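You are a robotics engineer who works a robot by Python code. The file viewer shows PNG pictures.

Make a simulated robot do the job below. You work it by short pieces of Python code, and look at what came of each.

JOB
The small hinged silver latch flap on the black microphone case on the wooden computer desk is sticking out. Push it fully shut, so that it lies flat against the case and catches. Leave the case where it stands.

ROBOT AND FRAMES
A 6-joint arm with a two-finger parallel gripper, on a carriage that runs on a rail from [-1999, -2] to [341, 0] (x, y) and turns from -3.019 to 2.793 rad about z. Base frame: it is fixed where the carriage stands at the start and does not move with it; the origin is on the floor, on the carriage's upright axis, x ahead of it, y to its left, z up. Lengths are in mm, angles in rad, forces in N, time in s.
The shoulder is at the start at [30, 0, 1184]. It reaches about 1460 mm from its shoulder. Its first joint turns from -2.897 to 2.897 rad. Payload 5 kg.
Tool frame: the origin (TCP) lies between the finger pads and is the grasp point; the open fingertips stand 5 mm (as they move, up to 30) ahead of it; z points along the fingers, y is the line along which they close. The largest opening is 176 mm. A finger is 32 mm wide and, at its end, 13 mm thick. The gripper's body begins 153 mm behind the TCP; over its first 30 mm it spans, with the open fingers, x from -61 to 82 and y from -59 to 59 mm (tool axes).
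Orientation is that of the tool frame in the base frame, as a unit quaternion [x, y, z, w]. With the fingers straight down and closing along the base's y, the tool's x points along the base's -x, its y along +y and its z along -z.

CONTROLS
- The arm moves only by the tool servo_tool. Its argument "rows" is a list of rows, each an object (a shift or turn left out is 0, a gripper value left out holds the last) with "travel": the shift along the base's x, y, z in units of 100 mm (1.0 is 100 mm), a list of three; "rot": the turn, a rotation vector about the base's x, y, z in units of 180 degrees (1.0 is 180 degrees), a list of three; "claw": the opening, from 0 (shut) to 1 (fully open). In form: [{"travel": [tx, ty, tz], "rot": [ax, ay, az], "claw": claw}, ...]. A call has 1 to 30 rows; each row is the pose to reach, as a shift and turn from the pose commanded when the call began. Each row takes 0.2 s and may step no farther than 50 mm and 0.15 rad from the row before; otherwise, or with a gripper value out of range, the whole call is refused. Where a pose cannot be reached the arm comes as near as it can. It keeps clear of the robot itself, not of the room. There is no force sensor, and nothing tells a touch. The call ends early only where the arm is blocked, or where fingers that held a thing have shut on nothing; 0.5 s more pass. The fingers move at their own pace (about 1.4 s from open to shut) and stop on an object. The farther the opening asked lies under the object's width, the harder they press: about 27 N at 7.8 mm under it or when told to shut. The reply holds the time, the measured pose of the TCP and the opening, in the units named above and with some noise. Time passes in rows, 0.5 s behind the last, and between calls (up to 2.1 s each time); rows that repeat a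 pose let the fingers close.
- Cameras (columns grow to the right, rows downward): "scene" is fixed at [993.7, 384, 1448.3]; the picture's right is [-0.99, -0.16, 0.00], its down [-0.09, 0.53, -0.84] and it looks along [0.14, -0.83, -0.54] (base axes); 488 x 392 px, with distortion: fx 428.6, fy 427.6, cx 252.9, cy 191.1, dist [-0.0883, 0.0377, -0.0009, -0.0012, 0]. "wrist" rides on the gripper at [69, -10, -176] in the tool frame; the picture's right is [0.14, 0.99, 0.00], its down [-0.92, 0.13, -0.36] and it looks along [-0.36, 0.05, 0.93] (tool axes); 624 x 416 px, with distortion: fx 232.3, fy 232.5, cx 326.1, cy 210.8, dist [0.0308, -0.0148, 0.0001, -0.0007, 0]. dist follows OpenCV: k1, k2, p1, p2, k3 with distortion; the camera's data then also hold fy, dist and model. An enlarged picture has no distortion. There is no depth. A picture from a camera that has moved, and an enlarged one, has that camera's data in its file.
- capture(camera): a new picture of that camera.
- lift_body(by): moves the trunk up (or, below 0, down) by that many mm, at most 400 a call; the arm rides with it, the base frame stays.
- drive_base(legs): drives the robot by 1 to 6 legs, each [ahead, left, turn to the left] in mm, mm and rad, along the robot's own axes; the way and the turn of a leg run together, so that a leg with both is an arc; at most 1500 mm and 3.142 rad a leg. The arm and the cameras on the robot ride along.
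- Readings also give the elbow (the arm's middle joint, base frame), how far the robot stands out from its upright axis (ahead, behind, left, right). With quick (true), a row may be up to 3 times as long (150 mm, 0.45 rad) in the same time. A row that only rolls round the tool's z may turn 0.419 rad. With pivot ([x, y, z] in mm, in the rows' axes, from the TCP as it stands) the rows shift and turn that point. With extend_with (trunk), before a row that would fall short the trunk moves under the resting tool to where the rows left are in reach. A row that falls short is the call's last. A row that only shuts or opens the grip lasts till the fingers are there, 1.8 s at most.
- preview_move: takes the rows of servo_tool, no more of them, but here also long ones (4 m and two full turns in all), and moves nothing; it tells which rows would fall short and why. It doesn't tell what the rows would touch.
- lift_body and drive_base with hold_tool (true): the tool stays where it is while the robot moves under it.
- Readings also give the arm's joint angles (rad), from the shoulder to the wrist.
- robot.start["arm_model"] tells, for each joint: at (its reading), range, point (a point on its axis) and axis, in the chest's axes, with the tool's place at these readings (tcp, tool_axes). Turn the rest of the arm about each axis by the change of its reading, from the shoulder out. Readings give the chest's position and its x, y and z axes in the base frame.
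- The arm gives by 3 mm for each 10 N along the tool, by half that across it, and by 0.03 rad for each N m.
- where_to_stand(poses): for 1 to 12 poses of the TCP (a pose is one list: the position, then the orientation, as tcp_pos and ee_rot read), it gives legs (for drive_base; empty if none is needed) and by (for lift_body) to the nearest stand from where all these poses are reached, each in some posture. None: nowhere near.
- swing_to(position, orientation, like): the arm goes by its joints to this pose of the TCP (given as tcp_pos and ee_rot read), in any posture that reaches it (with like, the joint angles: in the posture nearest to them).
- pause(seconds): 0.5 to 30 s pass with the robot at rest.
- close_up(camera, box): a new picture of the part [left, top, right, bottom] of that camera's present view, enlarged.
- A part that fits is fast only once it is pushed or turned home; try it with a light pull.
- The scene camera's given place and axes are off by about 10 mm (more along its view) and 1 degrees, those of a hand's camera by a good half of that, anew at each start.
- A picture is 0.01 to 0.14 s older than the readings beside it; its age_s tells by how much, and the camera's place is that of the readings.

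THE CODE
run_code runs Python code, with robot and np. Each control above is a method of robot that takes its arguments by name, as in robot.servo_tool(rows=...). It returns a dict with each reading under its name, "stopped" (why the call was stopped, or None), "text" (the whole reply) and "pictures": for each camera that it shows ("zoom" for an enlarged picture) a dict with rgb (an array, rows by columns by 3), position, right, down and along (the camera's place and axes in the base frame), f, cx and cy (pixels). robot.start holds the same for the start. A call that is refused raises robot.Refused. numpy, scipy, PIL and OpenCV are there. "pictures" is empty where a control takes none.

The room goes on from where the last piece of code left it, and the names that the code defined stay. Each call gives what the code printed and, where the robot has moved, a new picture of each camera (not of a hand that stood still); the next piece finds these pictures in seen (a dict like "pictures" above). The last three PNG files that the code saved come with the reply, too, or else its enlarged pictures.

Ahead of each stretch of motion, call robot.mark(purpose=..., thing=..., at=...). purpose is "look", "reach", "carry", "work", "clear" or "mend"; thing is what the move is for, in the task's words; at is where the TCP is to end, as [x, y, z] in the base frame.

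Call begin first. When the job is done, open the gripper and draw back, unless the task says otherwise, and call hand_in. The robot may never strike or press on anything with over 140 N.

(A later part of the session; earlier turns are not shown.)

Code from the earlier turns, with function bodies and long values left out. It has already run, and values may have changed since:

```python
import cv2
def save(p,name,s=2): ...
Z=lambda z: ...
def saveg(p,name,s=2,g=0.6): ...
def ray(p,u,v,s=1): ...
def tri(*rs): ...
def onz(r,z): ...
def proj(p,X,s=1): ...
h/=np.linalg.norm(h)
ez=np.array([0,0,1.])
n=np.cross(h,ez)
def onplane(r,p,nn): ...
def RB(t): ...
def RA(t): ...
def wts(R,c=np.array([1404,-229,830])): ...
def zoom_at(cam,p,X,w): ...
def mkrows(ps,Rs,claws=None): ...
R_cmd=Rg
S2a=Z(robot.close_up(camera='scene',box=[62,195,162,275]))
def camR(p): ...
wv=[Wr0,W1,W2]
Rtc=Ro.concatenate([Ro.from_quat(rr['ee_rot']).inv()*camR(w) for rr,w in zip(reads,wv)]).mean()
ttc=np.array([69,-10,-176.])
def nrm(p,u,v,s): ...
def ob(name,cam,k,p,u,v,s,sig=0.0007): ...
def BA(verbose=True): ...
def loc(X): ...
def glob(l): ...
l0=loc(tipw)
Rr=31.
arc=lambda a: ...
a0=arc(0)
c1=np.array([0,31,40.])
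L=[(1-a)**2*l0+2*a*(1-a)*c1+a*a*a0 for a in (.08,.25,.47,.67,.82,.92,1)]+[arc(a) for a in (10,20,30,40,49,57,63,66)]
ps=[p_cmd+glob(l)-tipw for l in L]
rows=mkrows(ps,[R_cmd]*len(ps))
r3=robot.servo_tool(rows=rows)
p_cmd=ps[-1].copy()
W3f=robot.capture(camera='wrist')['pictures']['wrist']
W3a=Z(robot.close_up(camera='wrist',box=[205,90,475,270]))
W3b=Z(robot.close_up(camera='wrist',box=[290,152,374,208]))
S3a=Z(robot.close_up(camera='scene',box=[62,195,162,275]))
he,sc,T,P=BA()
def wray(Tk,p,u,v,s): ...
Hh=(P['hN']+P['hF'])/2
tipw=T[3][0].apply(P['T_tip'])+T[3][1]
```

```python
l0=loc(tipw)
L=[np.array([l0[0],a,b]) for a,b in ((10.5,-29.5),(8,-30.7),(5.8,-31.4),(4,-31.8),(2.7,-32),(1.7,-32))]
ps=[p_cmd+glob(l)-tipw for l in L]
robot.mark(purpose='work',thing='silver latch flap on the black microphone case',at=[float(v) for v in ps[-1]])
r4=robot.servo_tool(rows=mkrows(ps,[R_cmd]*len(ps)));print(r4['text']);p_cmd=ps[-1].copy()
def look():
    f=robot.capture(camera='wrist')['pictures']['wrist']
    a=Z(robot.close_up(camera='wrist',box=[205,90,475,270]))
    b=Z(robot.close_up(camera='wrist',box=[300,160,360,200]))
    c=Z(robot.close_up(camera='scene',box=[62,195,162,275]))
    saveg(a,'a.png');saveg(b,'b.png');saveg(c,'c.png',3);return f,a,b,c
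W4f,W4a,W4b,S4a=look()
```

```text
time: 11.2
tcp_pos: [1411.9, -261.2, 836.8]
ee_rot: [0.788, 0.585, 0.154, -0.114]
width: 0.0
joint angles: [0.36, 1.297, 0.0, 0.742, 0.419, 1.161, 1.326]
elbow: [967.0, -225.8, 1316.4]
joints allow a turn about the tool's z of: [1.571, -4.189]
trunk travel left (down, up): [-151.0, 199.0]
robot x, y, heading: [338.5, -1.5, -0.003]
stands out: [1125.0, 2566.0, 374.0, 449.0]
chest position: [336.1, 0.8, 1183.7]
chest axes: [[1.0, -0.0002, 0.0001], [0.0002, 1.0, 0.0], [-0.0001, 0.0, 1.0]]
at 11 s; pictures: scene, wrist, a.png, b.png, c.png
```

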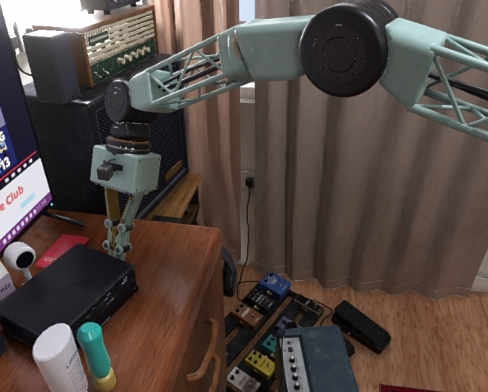

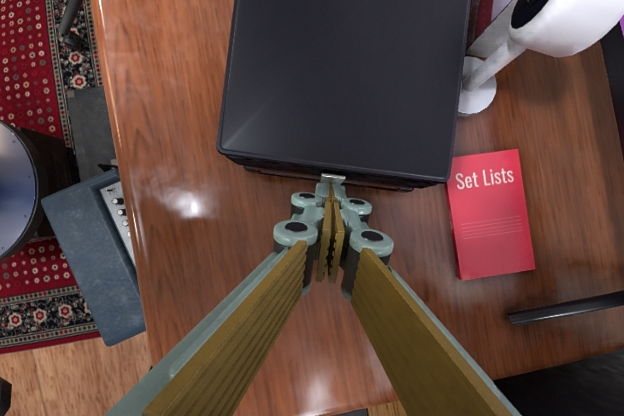

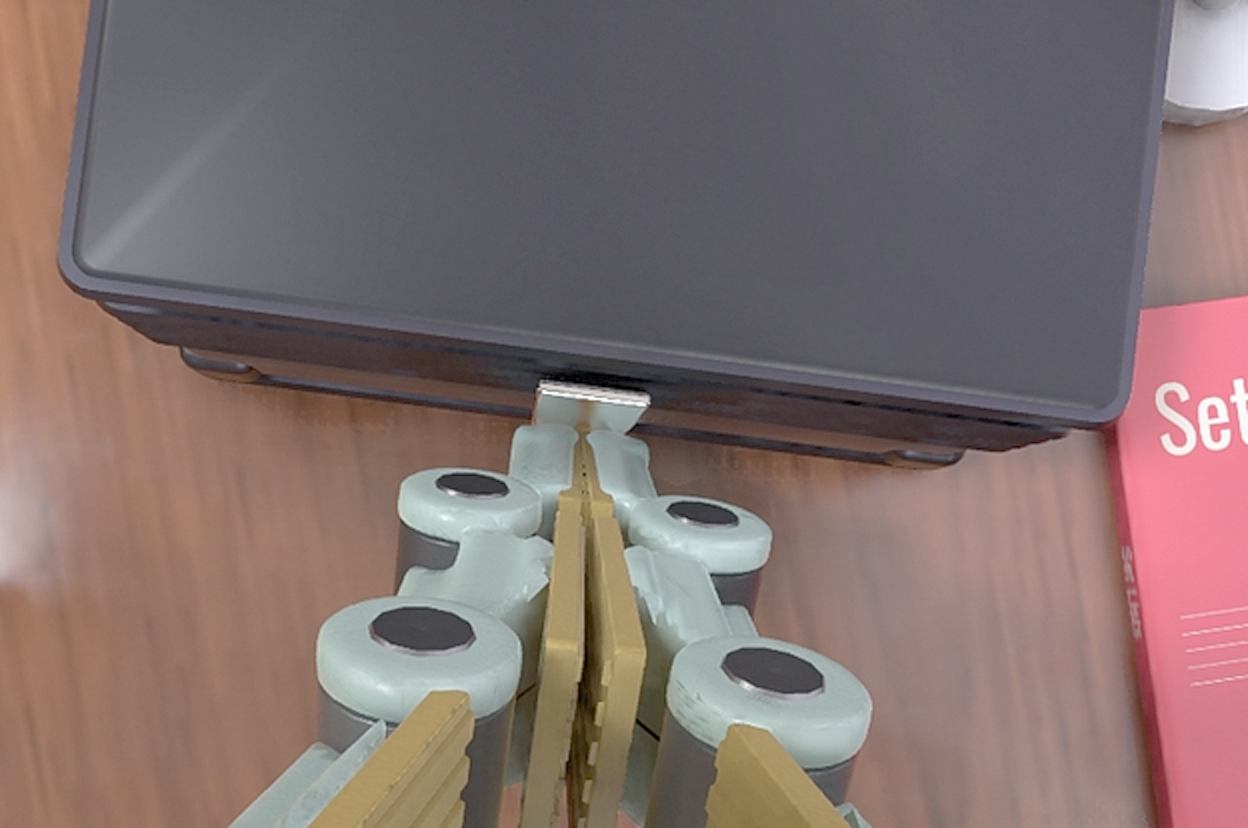

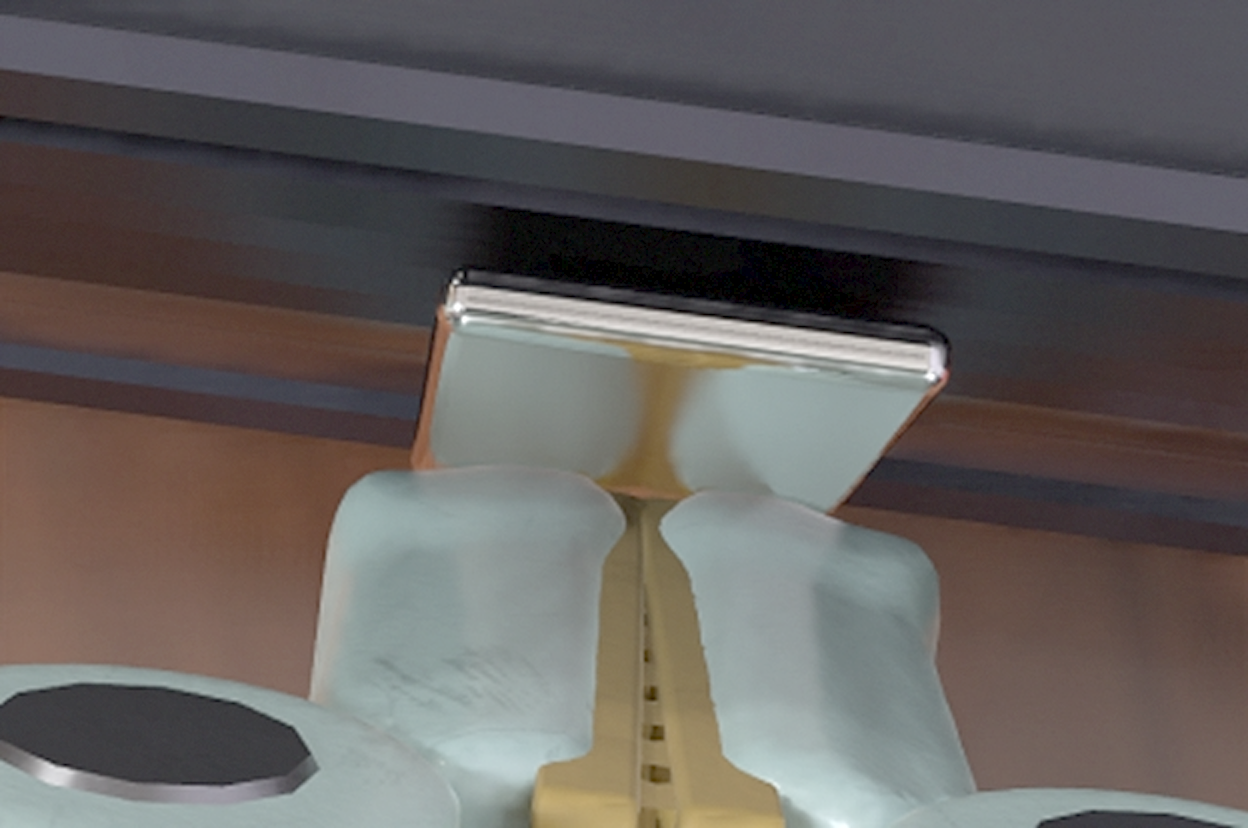

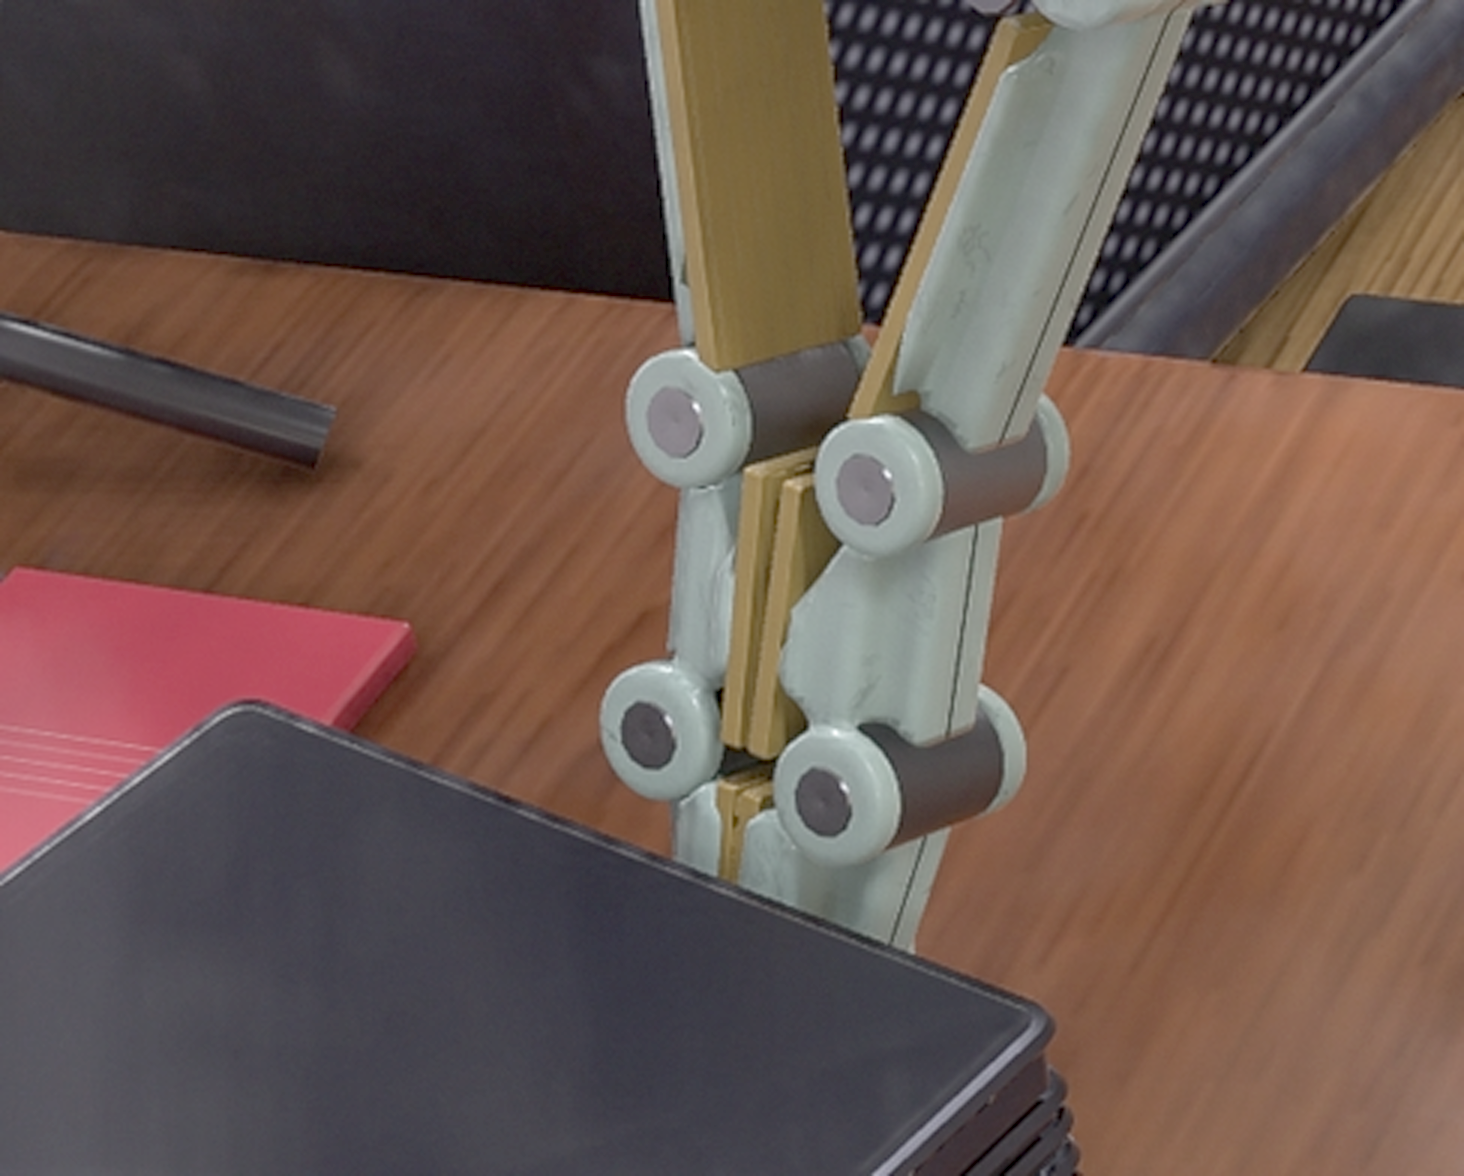

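```python
wv.append(W4f)
ob('cN','w',4,W4a,80,267,2,.001);ob('cF','w',4,W4a,1111,404,2,.001)
ob('T_k1','s',4,S4a,823,802,3);ob('T_k2','s',4,S4a,647,735,3)
ob('T_k3','s',4,S4a,865,489,3);ob('T_k4','s',4,S4a,674,422,3)
he,sc,T,P=BA(False)
Hh=(P['hN']+P['hF'])/2
for k in (3,4):
    tipw=T[k][0].apply(P['T_tip'])+T[k][1];print('tip',loc(tipw),T[k][1])
def flap_angle(Tk,p,L0,L1,R0,R1):
    ns=[np.cross(wray(Tk,p,*a,2)[1],wray(Tk,p,*b,2)[1]) for a,b in ((L0,L1),(R0,R1))]
    d=np.cross(*ns);d/=np.linalg.norm(d);d*=-np.sign(d[2]);return np.degrees(np.arctan2(d@n,-d[2])),np.degrees(d@h)
print('angle',flap_angle(T[4],W4b,(440,312),(413,468),(944,385),(836,512)))
print('angle before',flap_angle(T[3],W3b,(499,168),(457,450),(850,213),(755,487)))
for nm,u,v,z in (('outer top edge',690,348,-1.2),('inner top edge',695,295,-1.5),('rim',700,161,9),('rib top',700,212,-4),('rib bottom',420,324,-24),('base',400,444,-61)):
    print(nm,loc(onz(wray(T[4],W4b,u,v,2),Hh[2]+z)))
def shift(a,b,box):
    l,t,r_,bt=box
    A=cv2.cvtColor(a['rgb'],cv2.COLOR_RGB2GRAY).astype(np.float32)[t:bt,l:r_];B=cv2.cvtColor(b['rgb'],cv2.COLOR_RGB2GRAY).astype(np.float32)[t:bt,l:r_]
    M=np.eye(2,3,dtype=np.float32);cc,M=cv2.findTransformECC(A,B,M,cv2.MOTION_TRANSLATION);return M[:,2],cc
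print('case shift px',shift(S2a,S4a,(40,220,130,275)),shift(S2a,S4a,(320,325,370,385)),'mm/px',930/S4a['f'])
```

```text
tip [ -0.15  12.74 -28.23] [1409.89 -269.71  841.1 ]
tip [  0.6    3.59 -33.3 ] [1413.23 -261.17  836.03]
angle (np.float64(0.4503294388238553), np.float64(-0.027391050648296004))
angle before (np.float64(17.925289942333126), np.float64(-0.1392305049307325))
outer top edge [-0.11  2.7  -1.2 ]
inner top edge [-0.15  0.78 -1.5 ]
rim [-1.16 -1.76  9.  ]
rib top [-0.18 -2.63 -4.  ]
rib bottom [ -9.5   -0.66 -24.  ]
base [ -9.58  -1.   -61.  ]
case shift px (array([-0.16,  0.02], dtype=float32), 0.995383316098714) (array([-0.04,  0.02], dtype=float32), 0.9782460233524145) mm/px 0.4586024951920706
at 11 s; pictures: none, as the robot has not moved
```

```python
ps=[p_cmd-n*a for a in (.6,1.2)]
robot.mark(purpose='work',thing='silver latch flap on the black microphone case',at=[float(v) for v in ps[-1]])
r5=robot.servo_tool(rows=mkrows(ps,[R_cmd]*len(ps)));print(r5['text']);p_cmd=ps[-1].copy()
W5f,W5a,W5b,S5a=look()
print('case shift px',shift(S2a,S5a,(40,220,130,275)),shift(S2a,S5a,(320,325,370,385)))
print('finger shift px',shift(S4a,S5a,(205,110,345,260)))
print('hinge in wrist px',shift(W4b,W5b,(200,120,490,200)),'mm/px',170/W5b['f'])
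```

```text
time: 11.7
tcp_pos: [1411.1, -260.0, 836.0]
ee_rot: [0.789, 0.584, 0.154, -0.113]
width: 0.0
joint angles: [0.358, 1.293, 0.0, 0.749, 0.421, 1.155, 1.326]
elbow: [962.8, -223.5, 1319.0]
joints allow a turn about the tool's z of: [1.571, -4.189]
trunk travel left (down, up): [-151.0, 199.0]
robot x, y, heading: [338.5, -1.5, -0.003]
stands out: [1125.0, 2566.0, 374.0, 448.0]
chest position: [336.1, 0.8, 1183.7]
chest axes: [[1.0, -0.0001, 0.0001], [0.0001, 1.0, 0.0], [-0.0001, 0.0, 1.0]]
case shift px (array([-0.41,  0.38], dtype=float32), 0.9817854773762154) (array([-0.4 ,  0.54], dtype=float32), 0.9751835697914865)
finger shift px (array([0.49, 0.63], dtype=float32), 0.9943620387823427)
hinge in wrist px (array([5.69, 1.52], dtype=float32), 0.9965598911907491) mm/px 0.07047216349541931
at 12 s; pictures: scene, wrist, a.png, b.png, c.png
```

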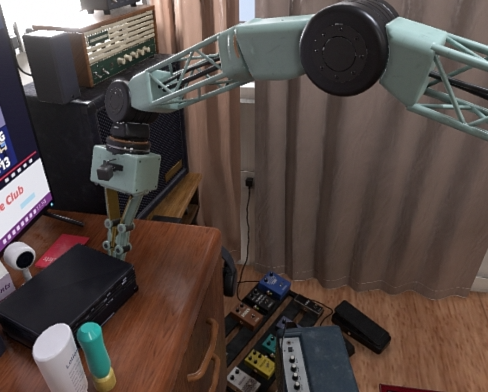

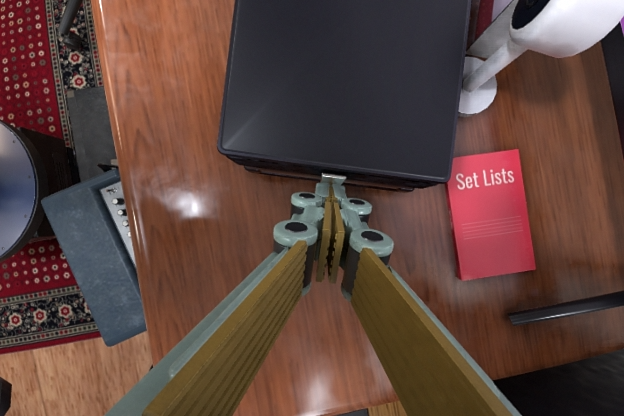

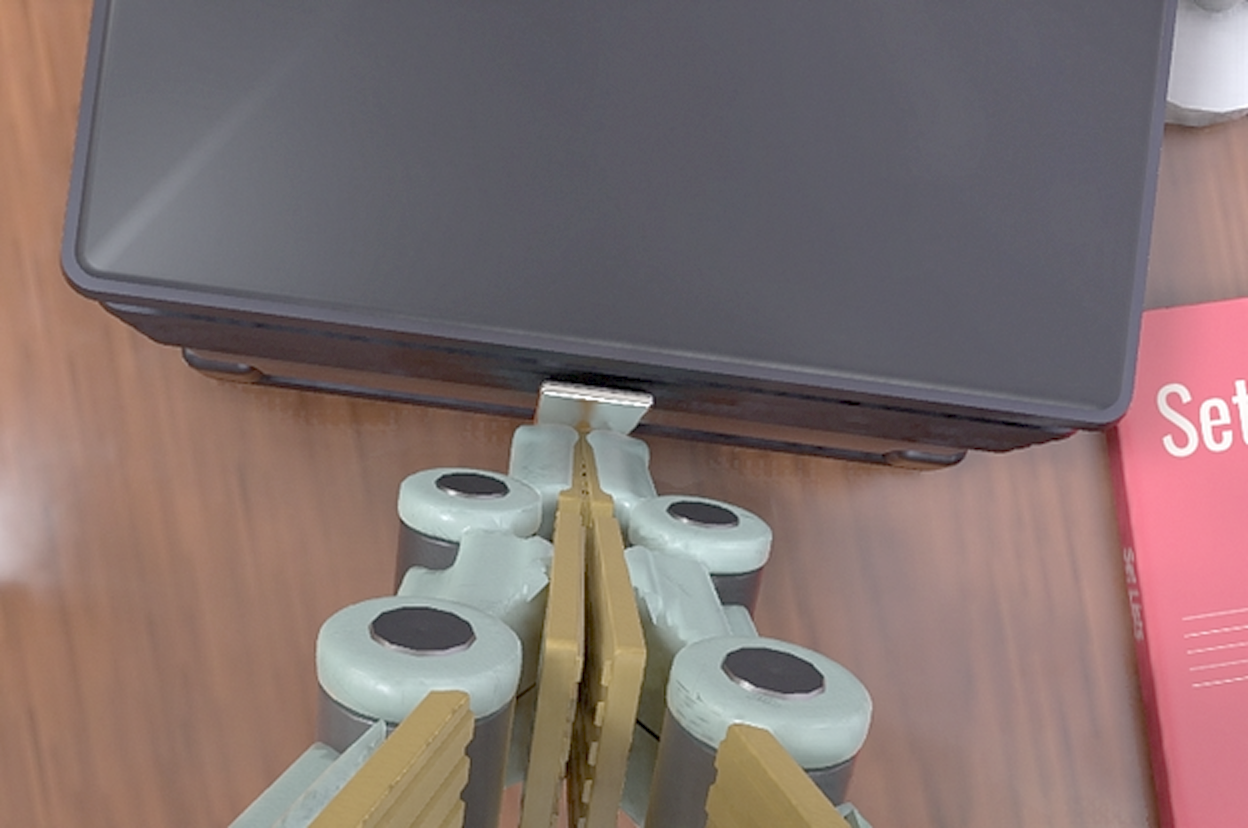

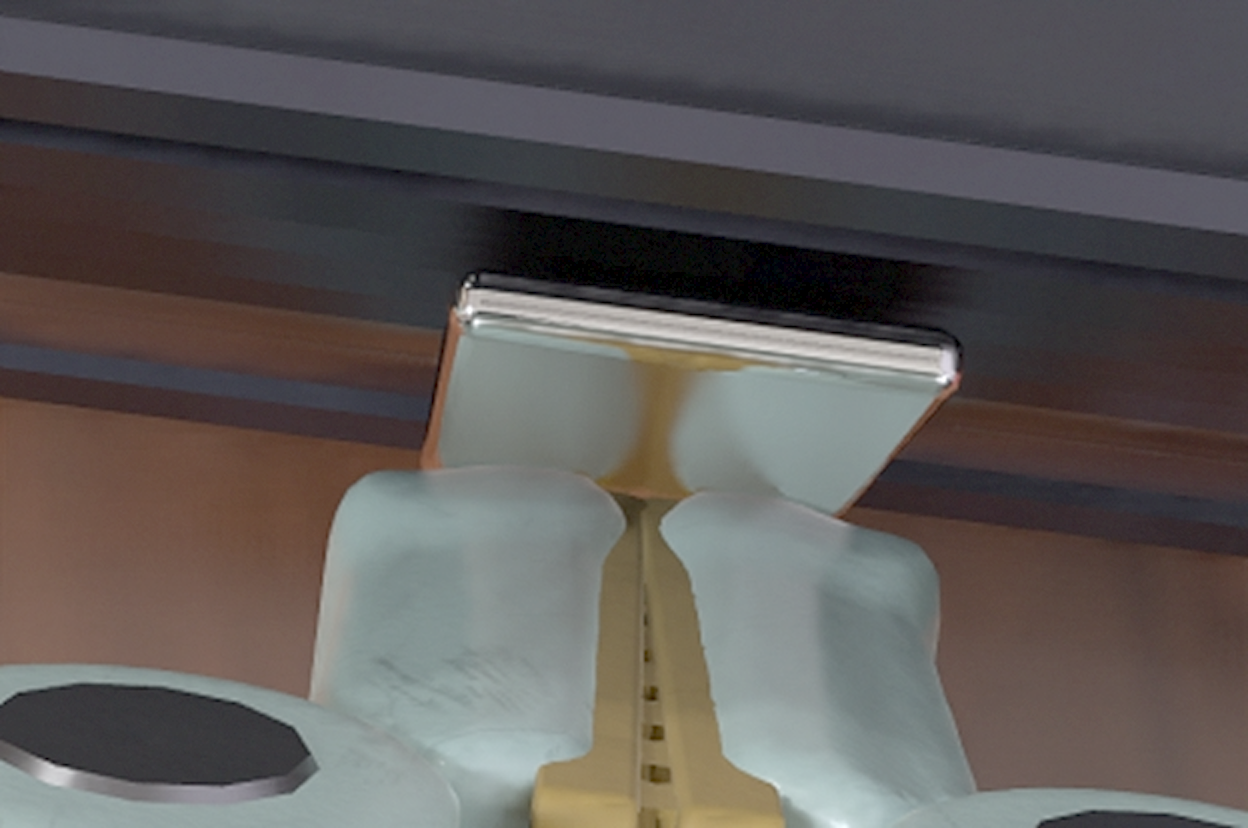

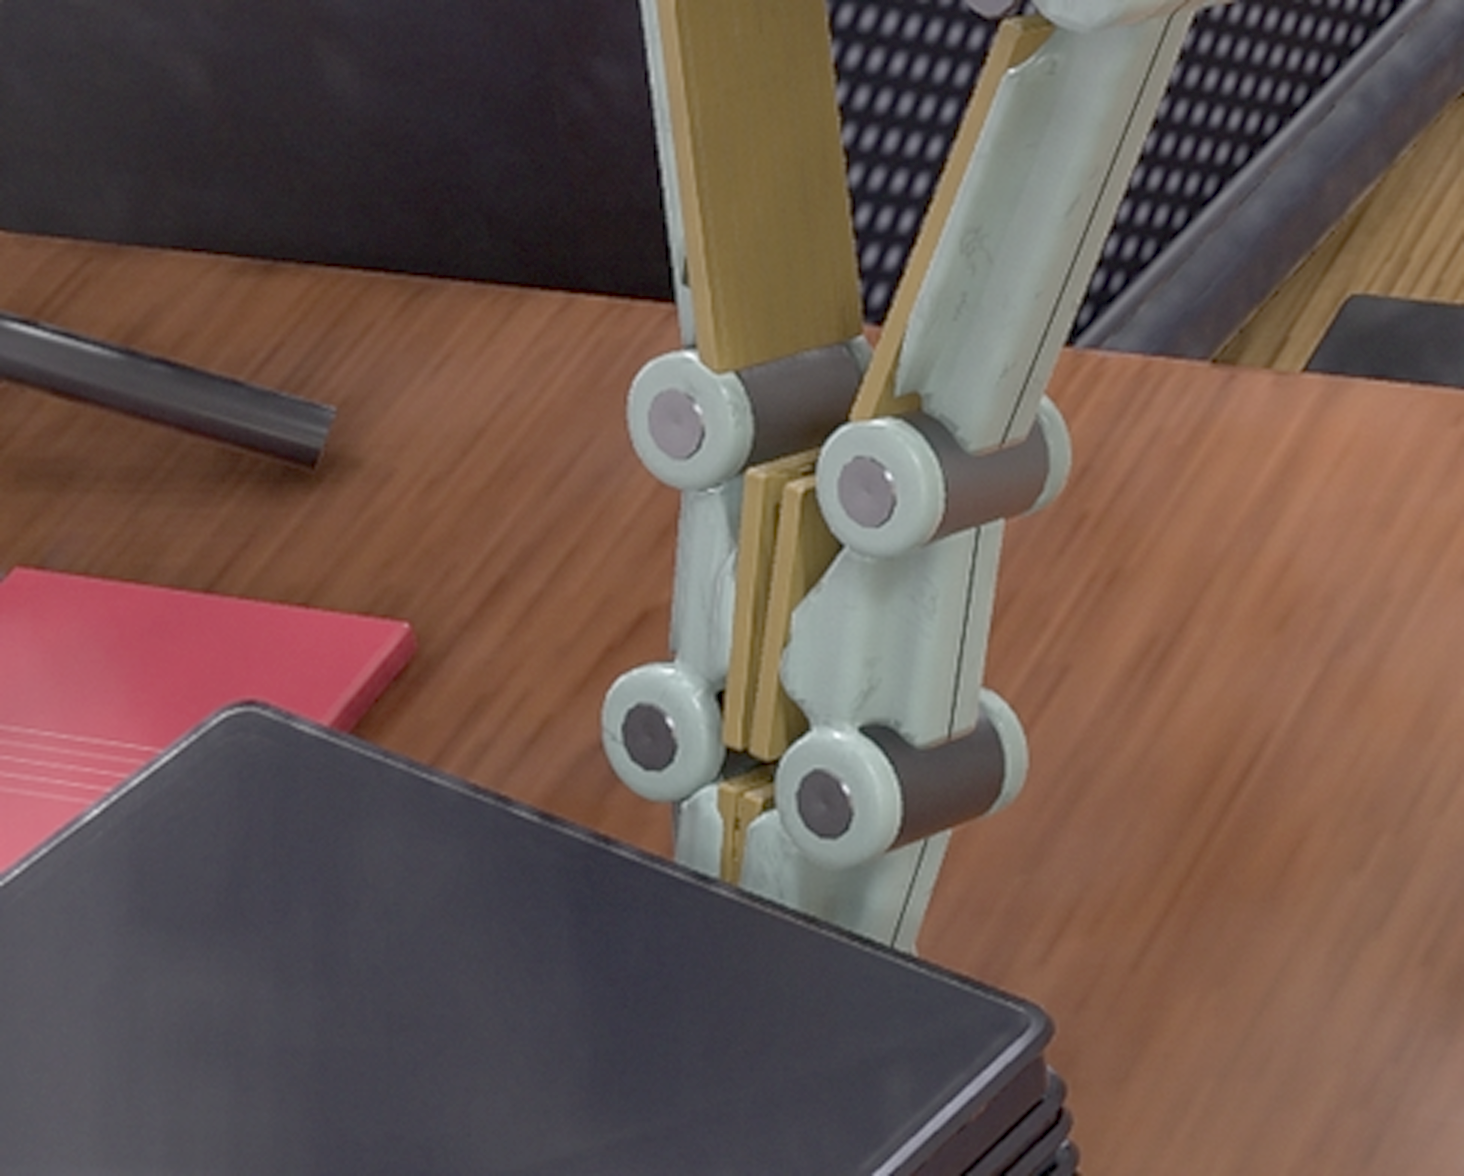

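```python
end=p_cmd+45*n-70*h+85*ez;c1=p_cmd+38*n+6*ez
ss=(.05,.15,.29,.44,.59,.73,.85,.94,.985,1)
ps=[(1-a)**2*p_cmd+2*a*(1-a)*c1+a*a*end for a in ss]
robot.mark(purpose='clear',thing='silver latch flap on the black microphone case',at=[float(v) for v in end])
r6=robot.servo_tool(rows=mkrows(ps,[R_cmd]*len(ps),[0,0,.12,.26,.41,.56,.71,.86,1,1]));print(r6['text']);p_cmd=end.copy()
W6f=robot.capture(camera='wrist')['pictures']['wrist']
W6a=zoom_at('wrist',W6f,Hh-15*ez,170);W6b=zoom_at('wrist',W6f,Hh-12*ez-3*n,54)
S6a=Z(robot.close_up(camera='scene',box=[62,195,162,275]))
saveg(W6a,'a.png');saveg(W6b,'b.png');saveg(S6a,'c.png',3)
print('case shift px',shift(S2a,S6a,(40,220,130,275)),shift(S2a,S6a,(320,325,370,385)))
```

```text
time: 14.2
tcp_pos: [1333.5, -279.9, 920.9]
ee_rot: [0.788, 0.585, 0.155, -0.111]
width: 175.6
joint angles: [0.405, 1.077, 0.0, 1.079, 0.438, 1.068, 1.229]
elbow: [913.0, -234.4, 1449.9]
joints allow a turn about the tool's z of: [1.745, -4.189]
trunk travel left (down, up): [-151.0, 199.0]
robot x, y, heading: [338.5, -1.5, -0.003]
stands out: [1105.0, 2566.0, 374.0, 470.0]
chest position: [336.3, 0.7, 1183.7]
chest axes: [[1.0, 0.0, -0.0001], [0.0, 1.0, 0.0], [0.0001, 0.0, 1.0]]
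case shift px (array([-1.3 ,  1.36], dtype=float32), 0.9751785440766335) (array([-1.45,  2.21], dtype=float32), 0.9751082489398573)
at 14 s; pictures: scene, wrist, a.png, b.png, c.png
```

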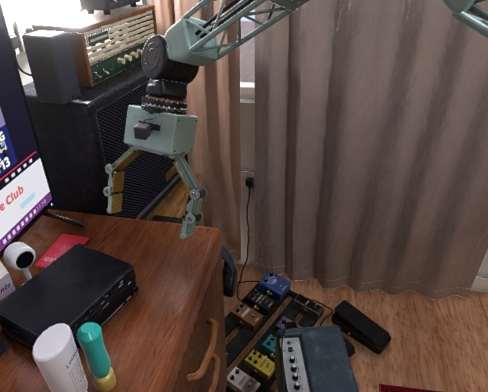

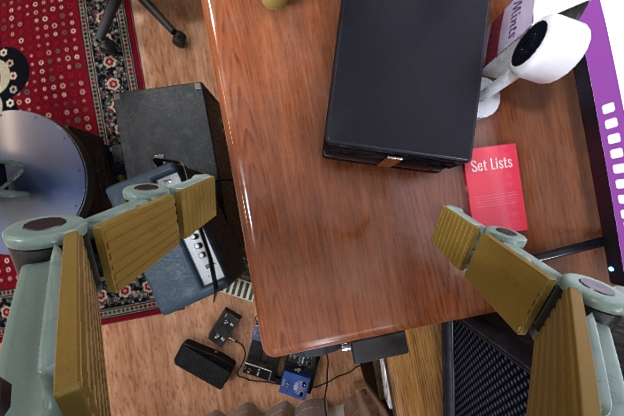

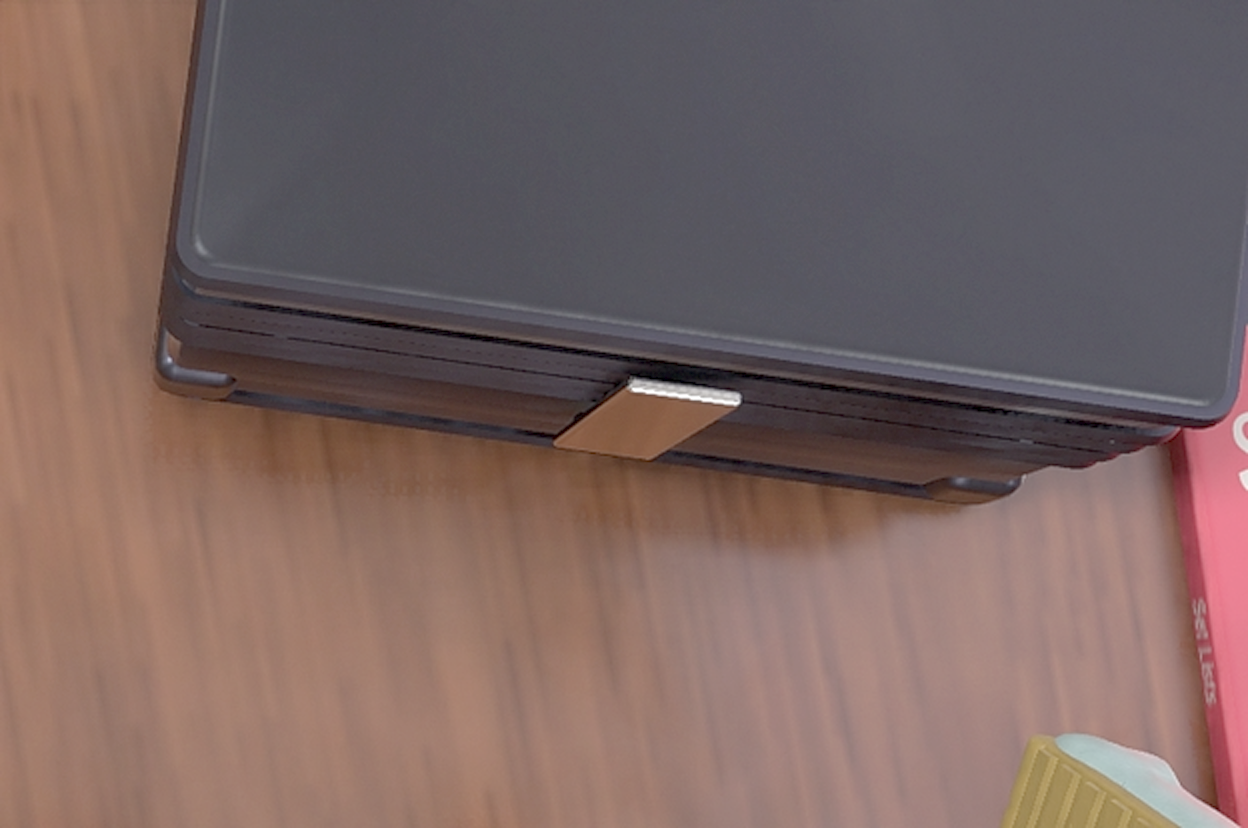

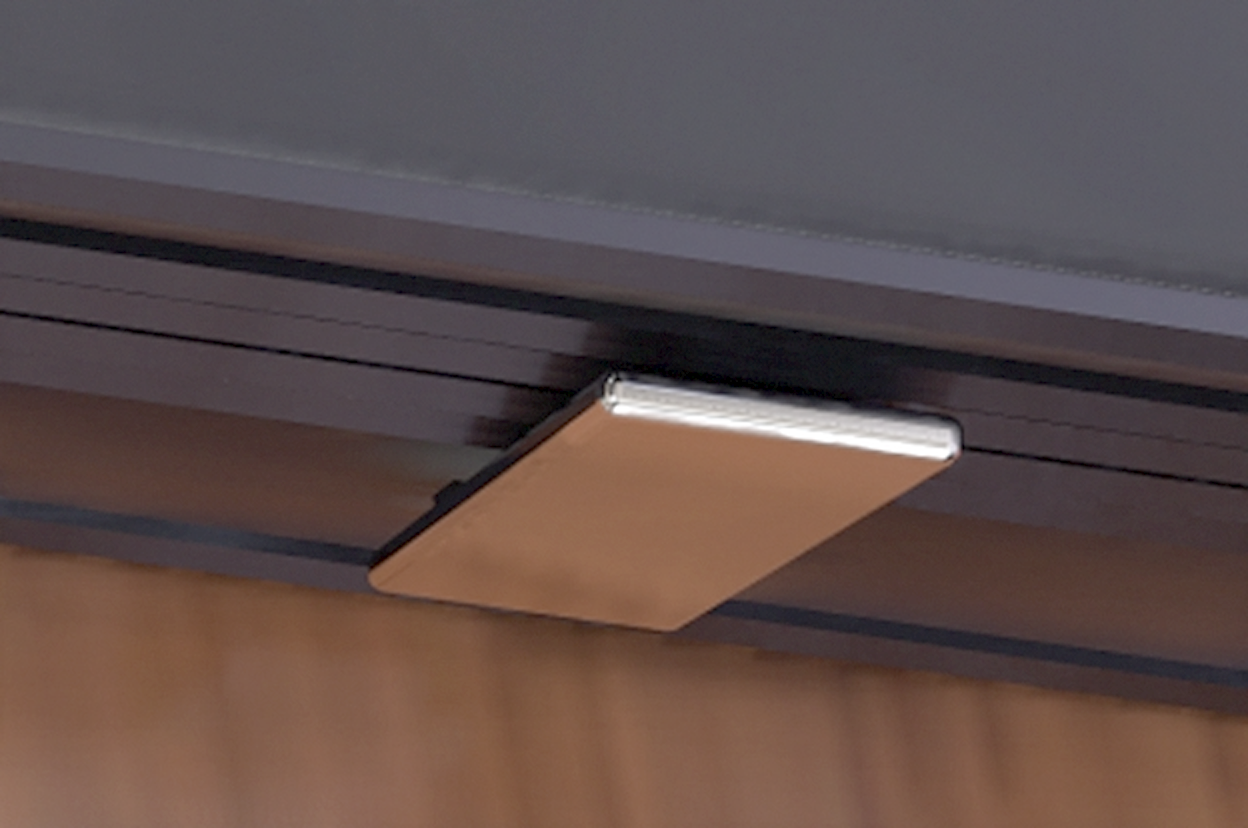

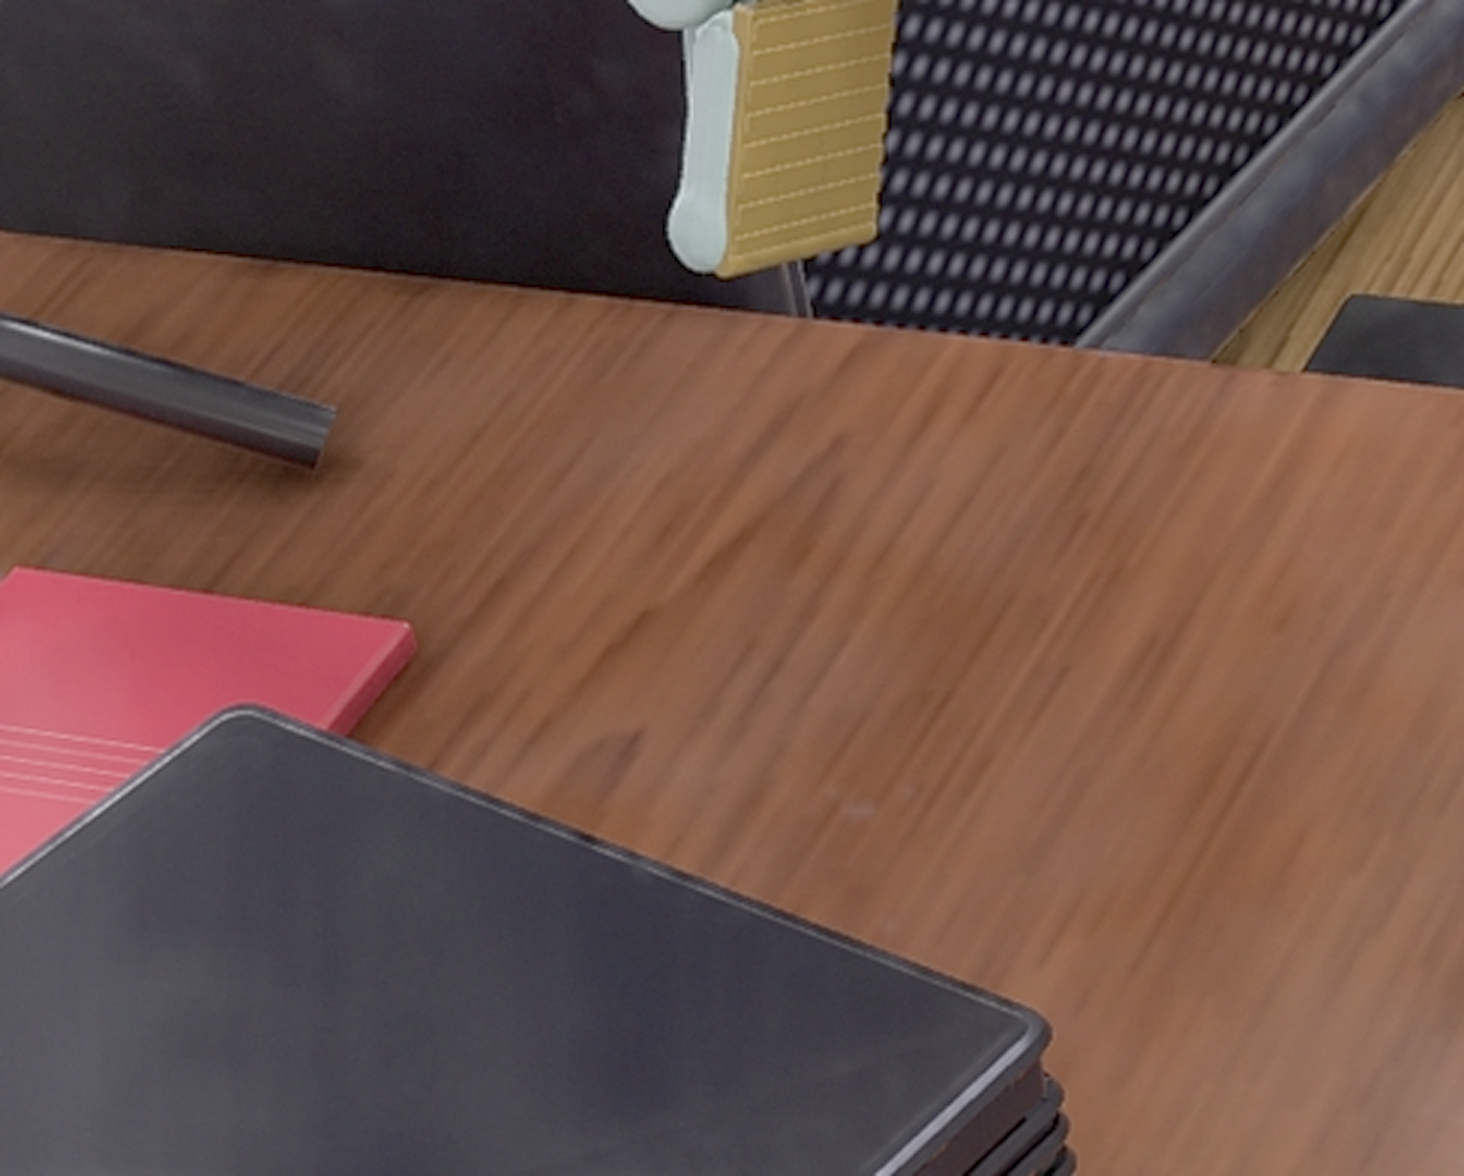

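```python
R6=camR(W6f)*Rtc.inv();T6=(R6,W6f['position']-R6.apply(ttc))
print('edges',flap_angle(T6,W6b,(598,400),(371,572),(953,462),(678,629)))
top=onz(wray(T6,W6b,780,437,2),Hh[2]-1.6);bot=onz(wray(T6,W6b,525,611,2),Hh[2]-42)
print(loc(top),loc(bot),'angle',np.degrees(np.arctan2((bot-top)@n,40.4)))
```

```text
edges (np.float64(1.4832342919393304), np.float64(-1.677456006332456))
[ 0.86  2.3  -1.6 ] [  0.66   2.66 -42.  ] angle 0.510374477515315
at 14 s; pictures: none, as the robot has not moved
```

Request:
hand_in()

```text
Handed in.
```

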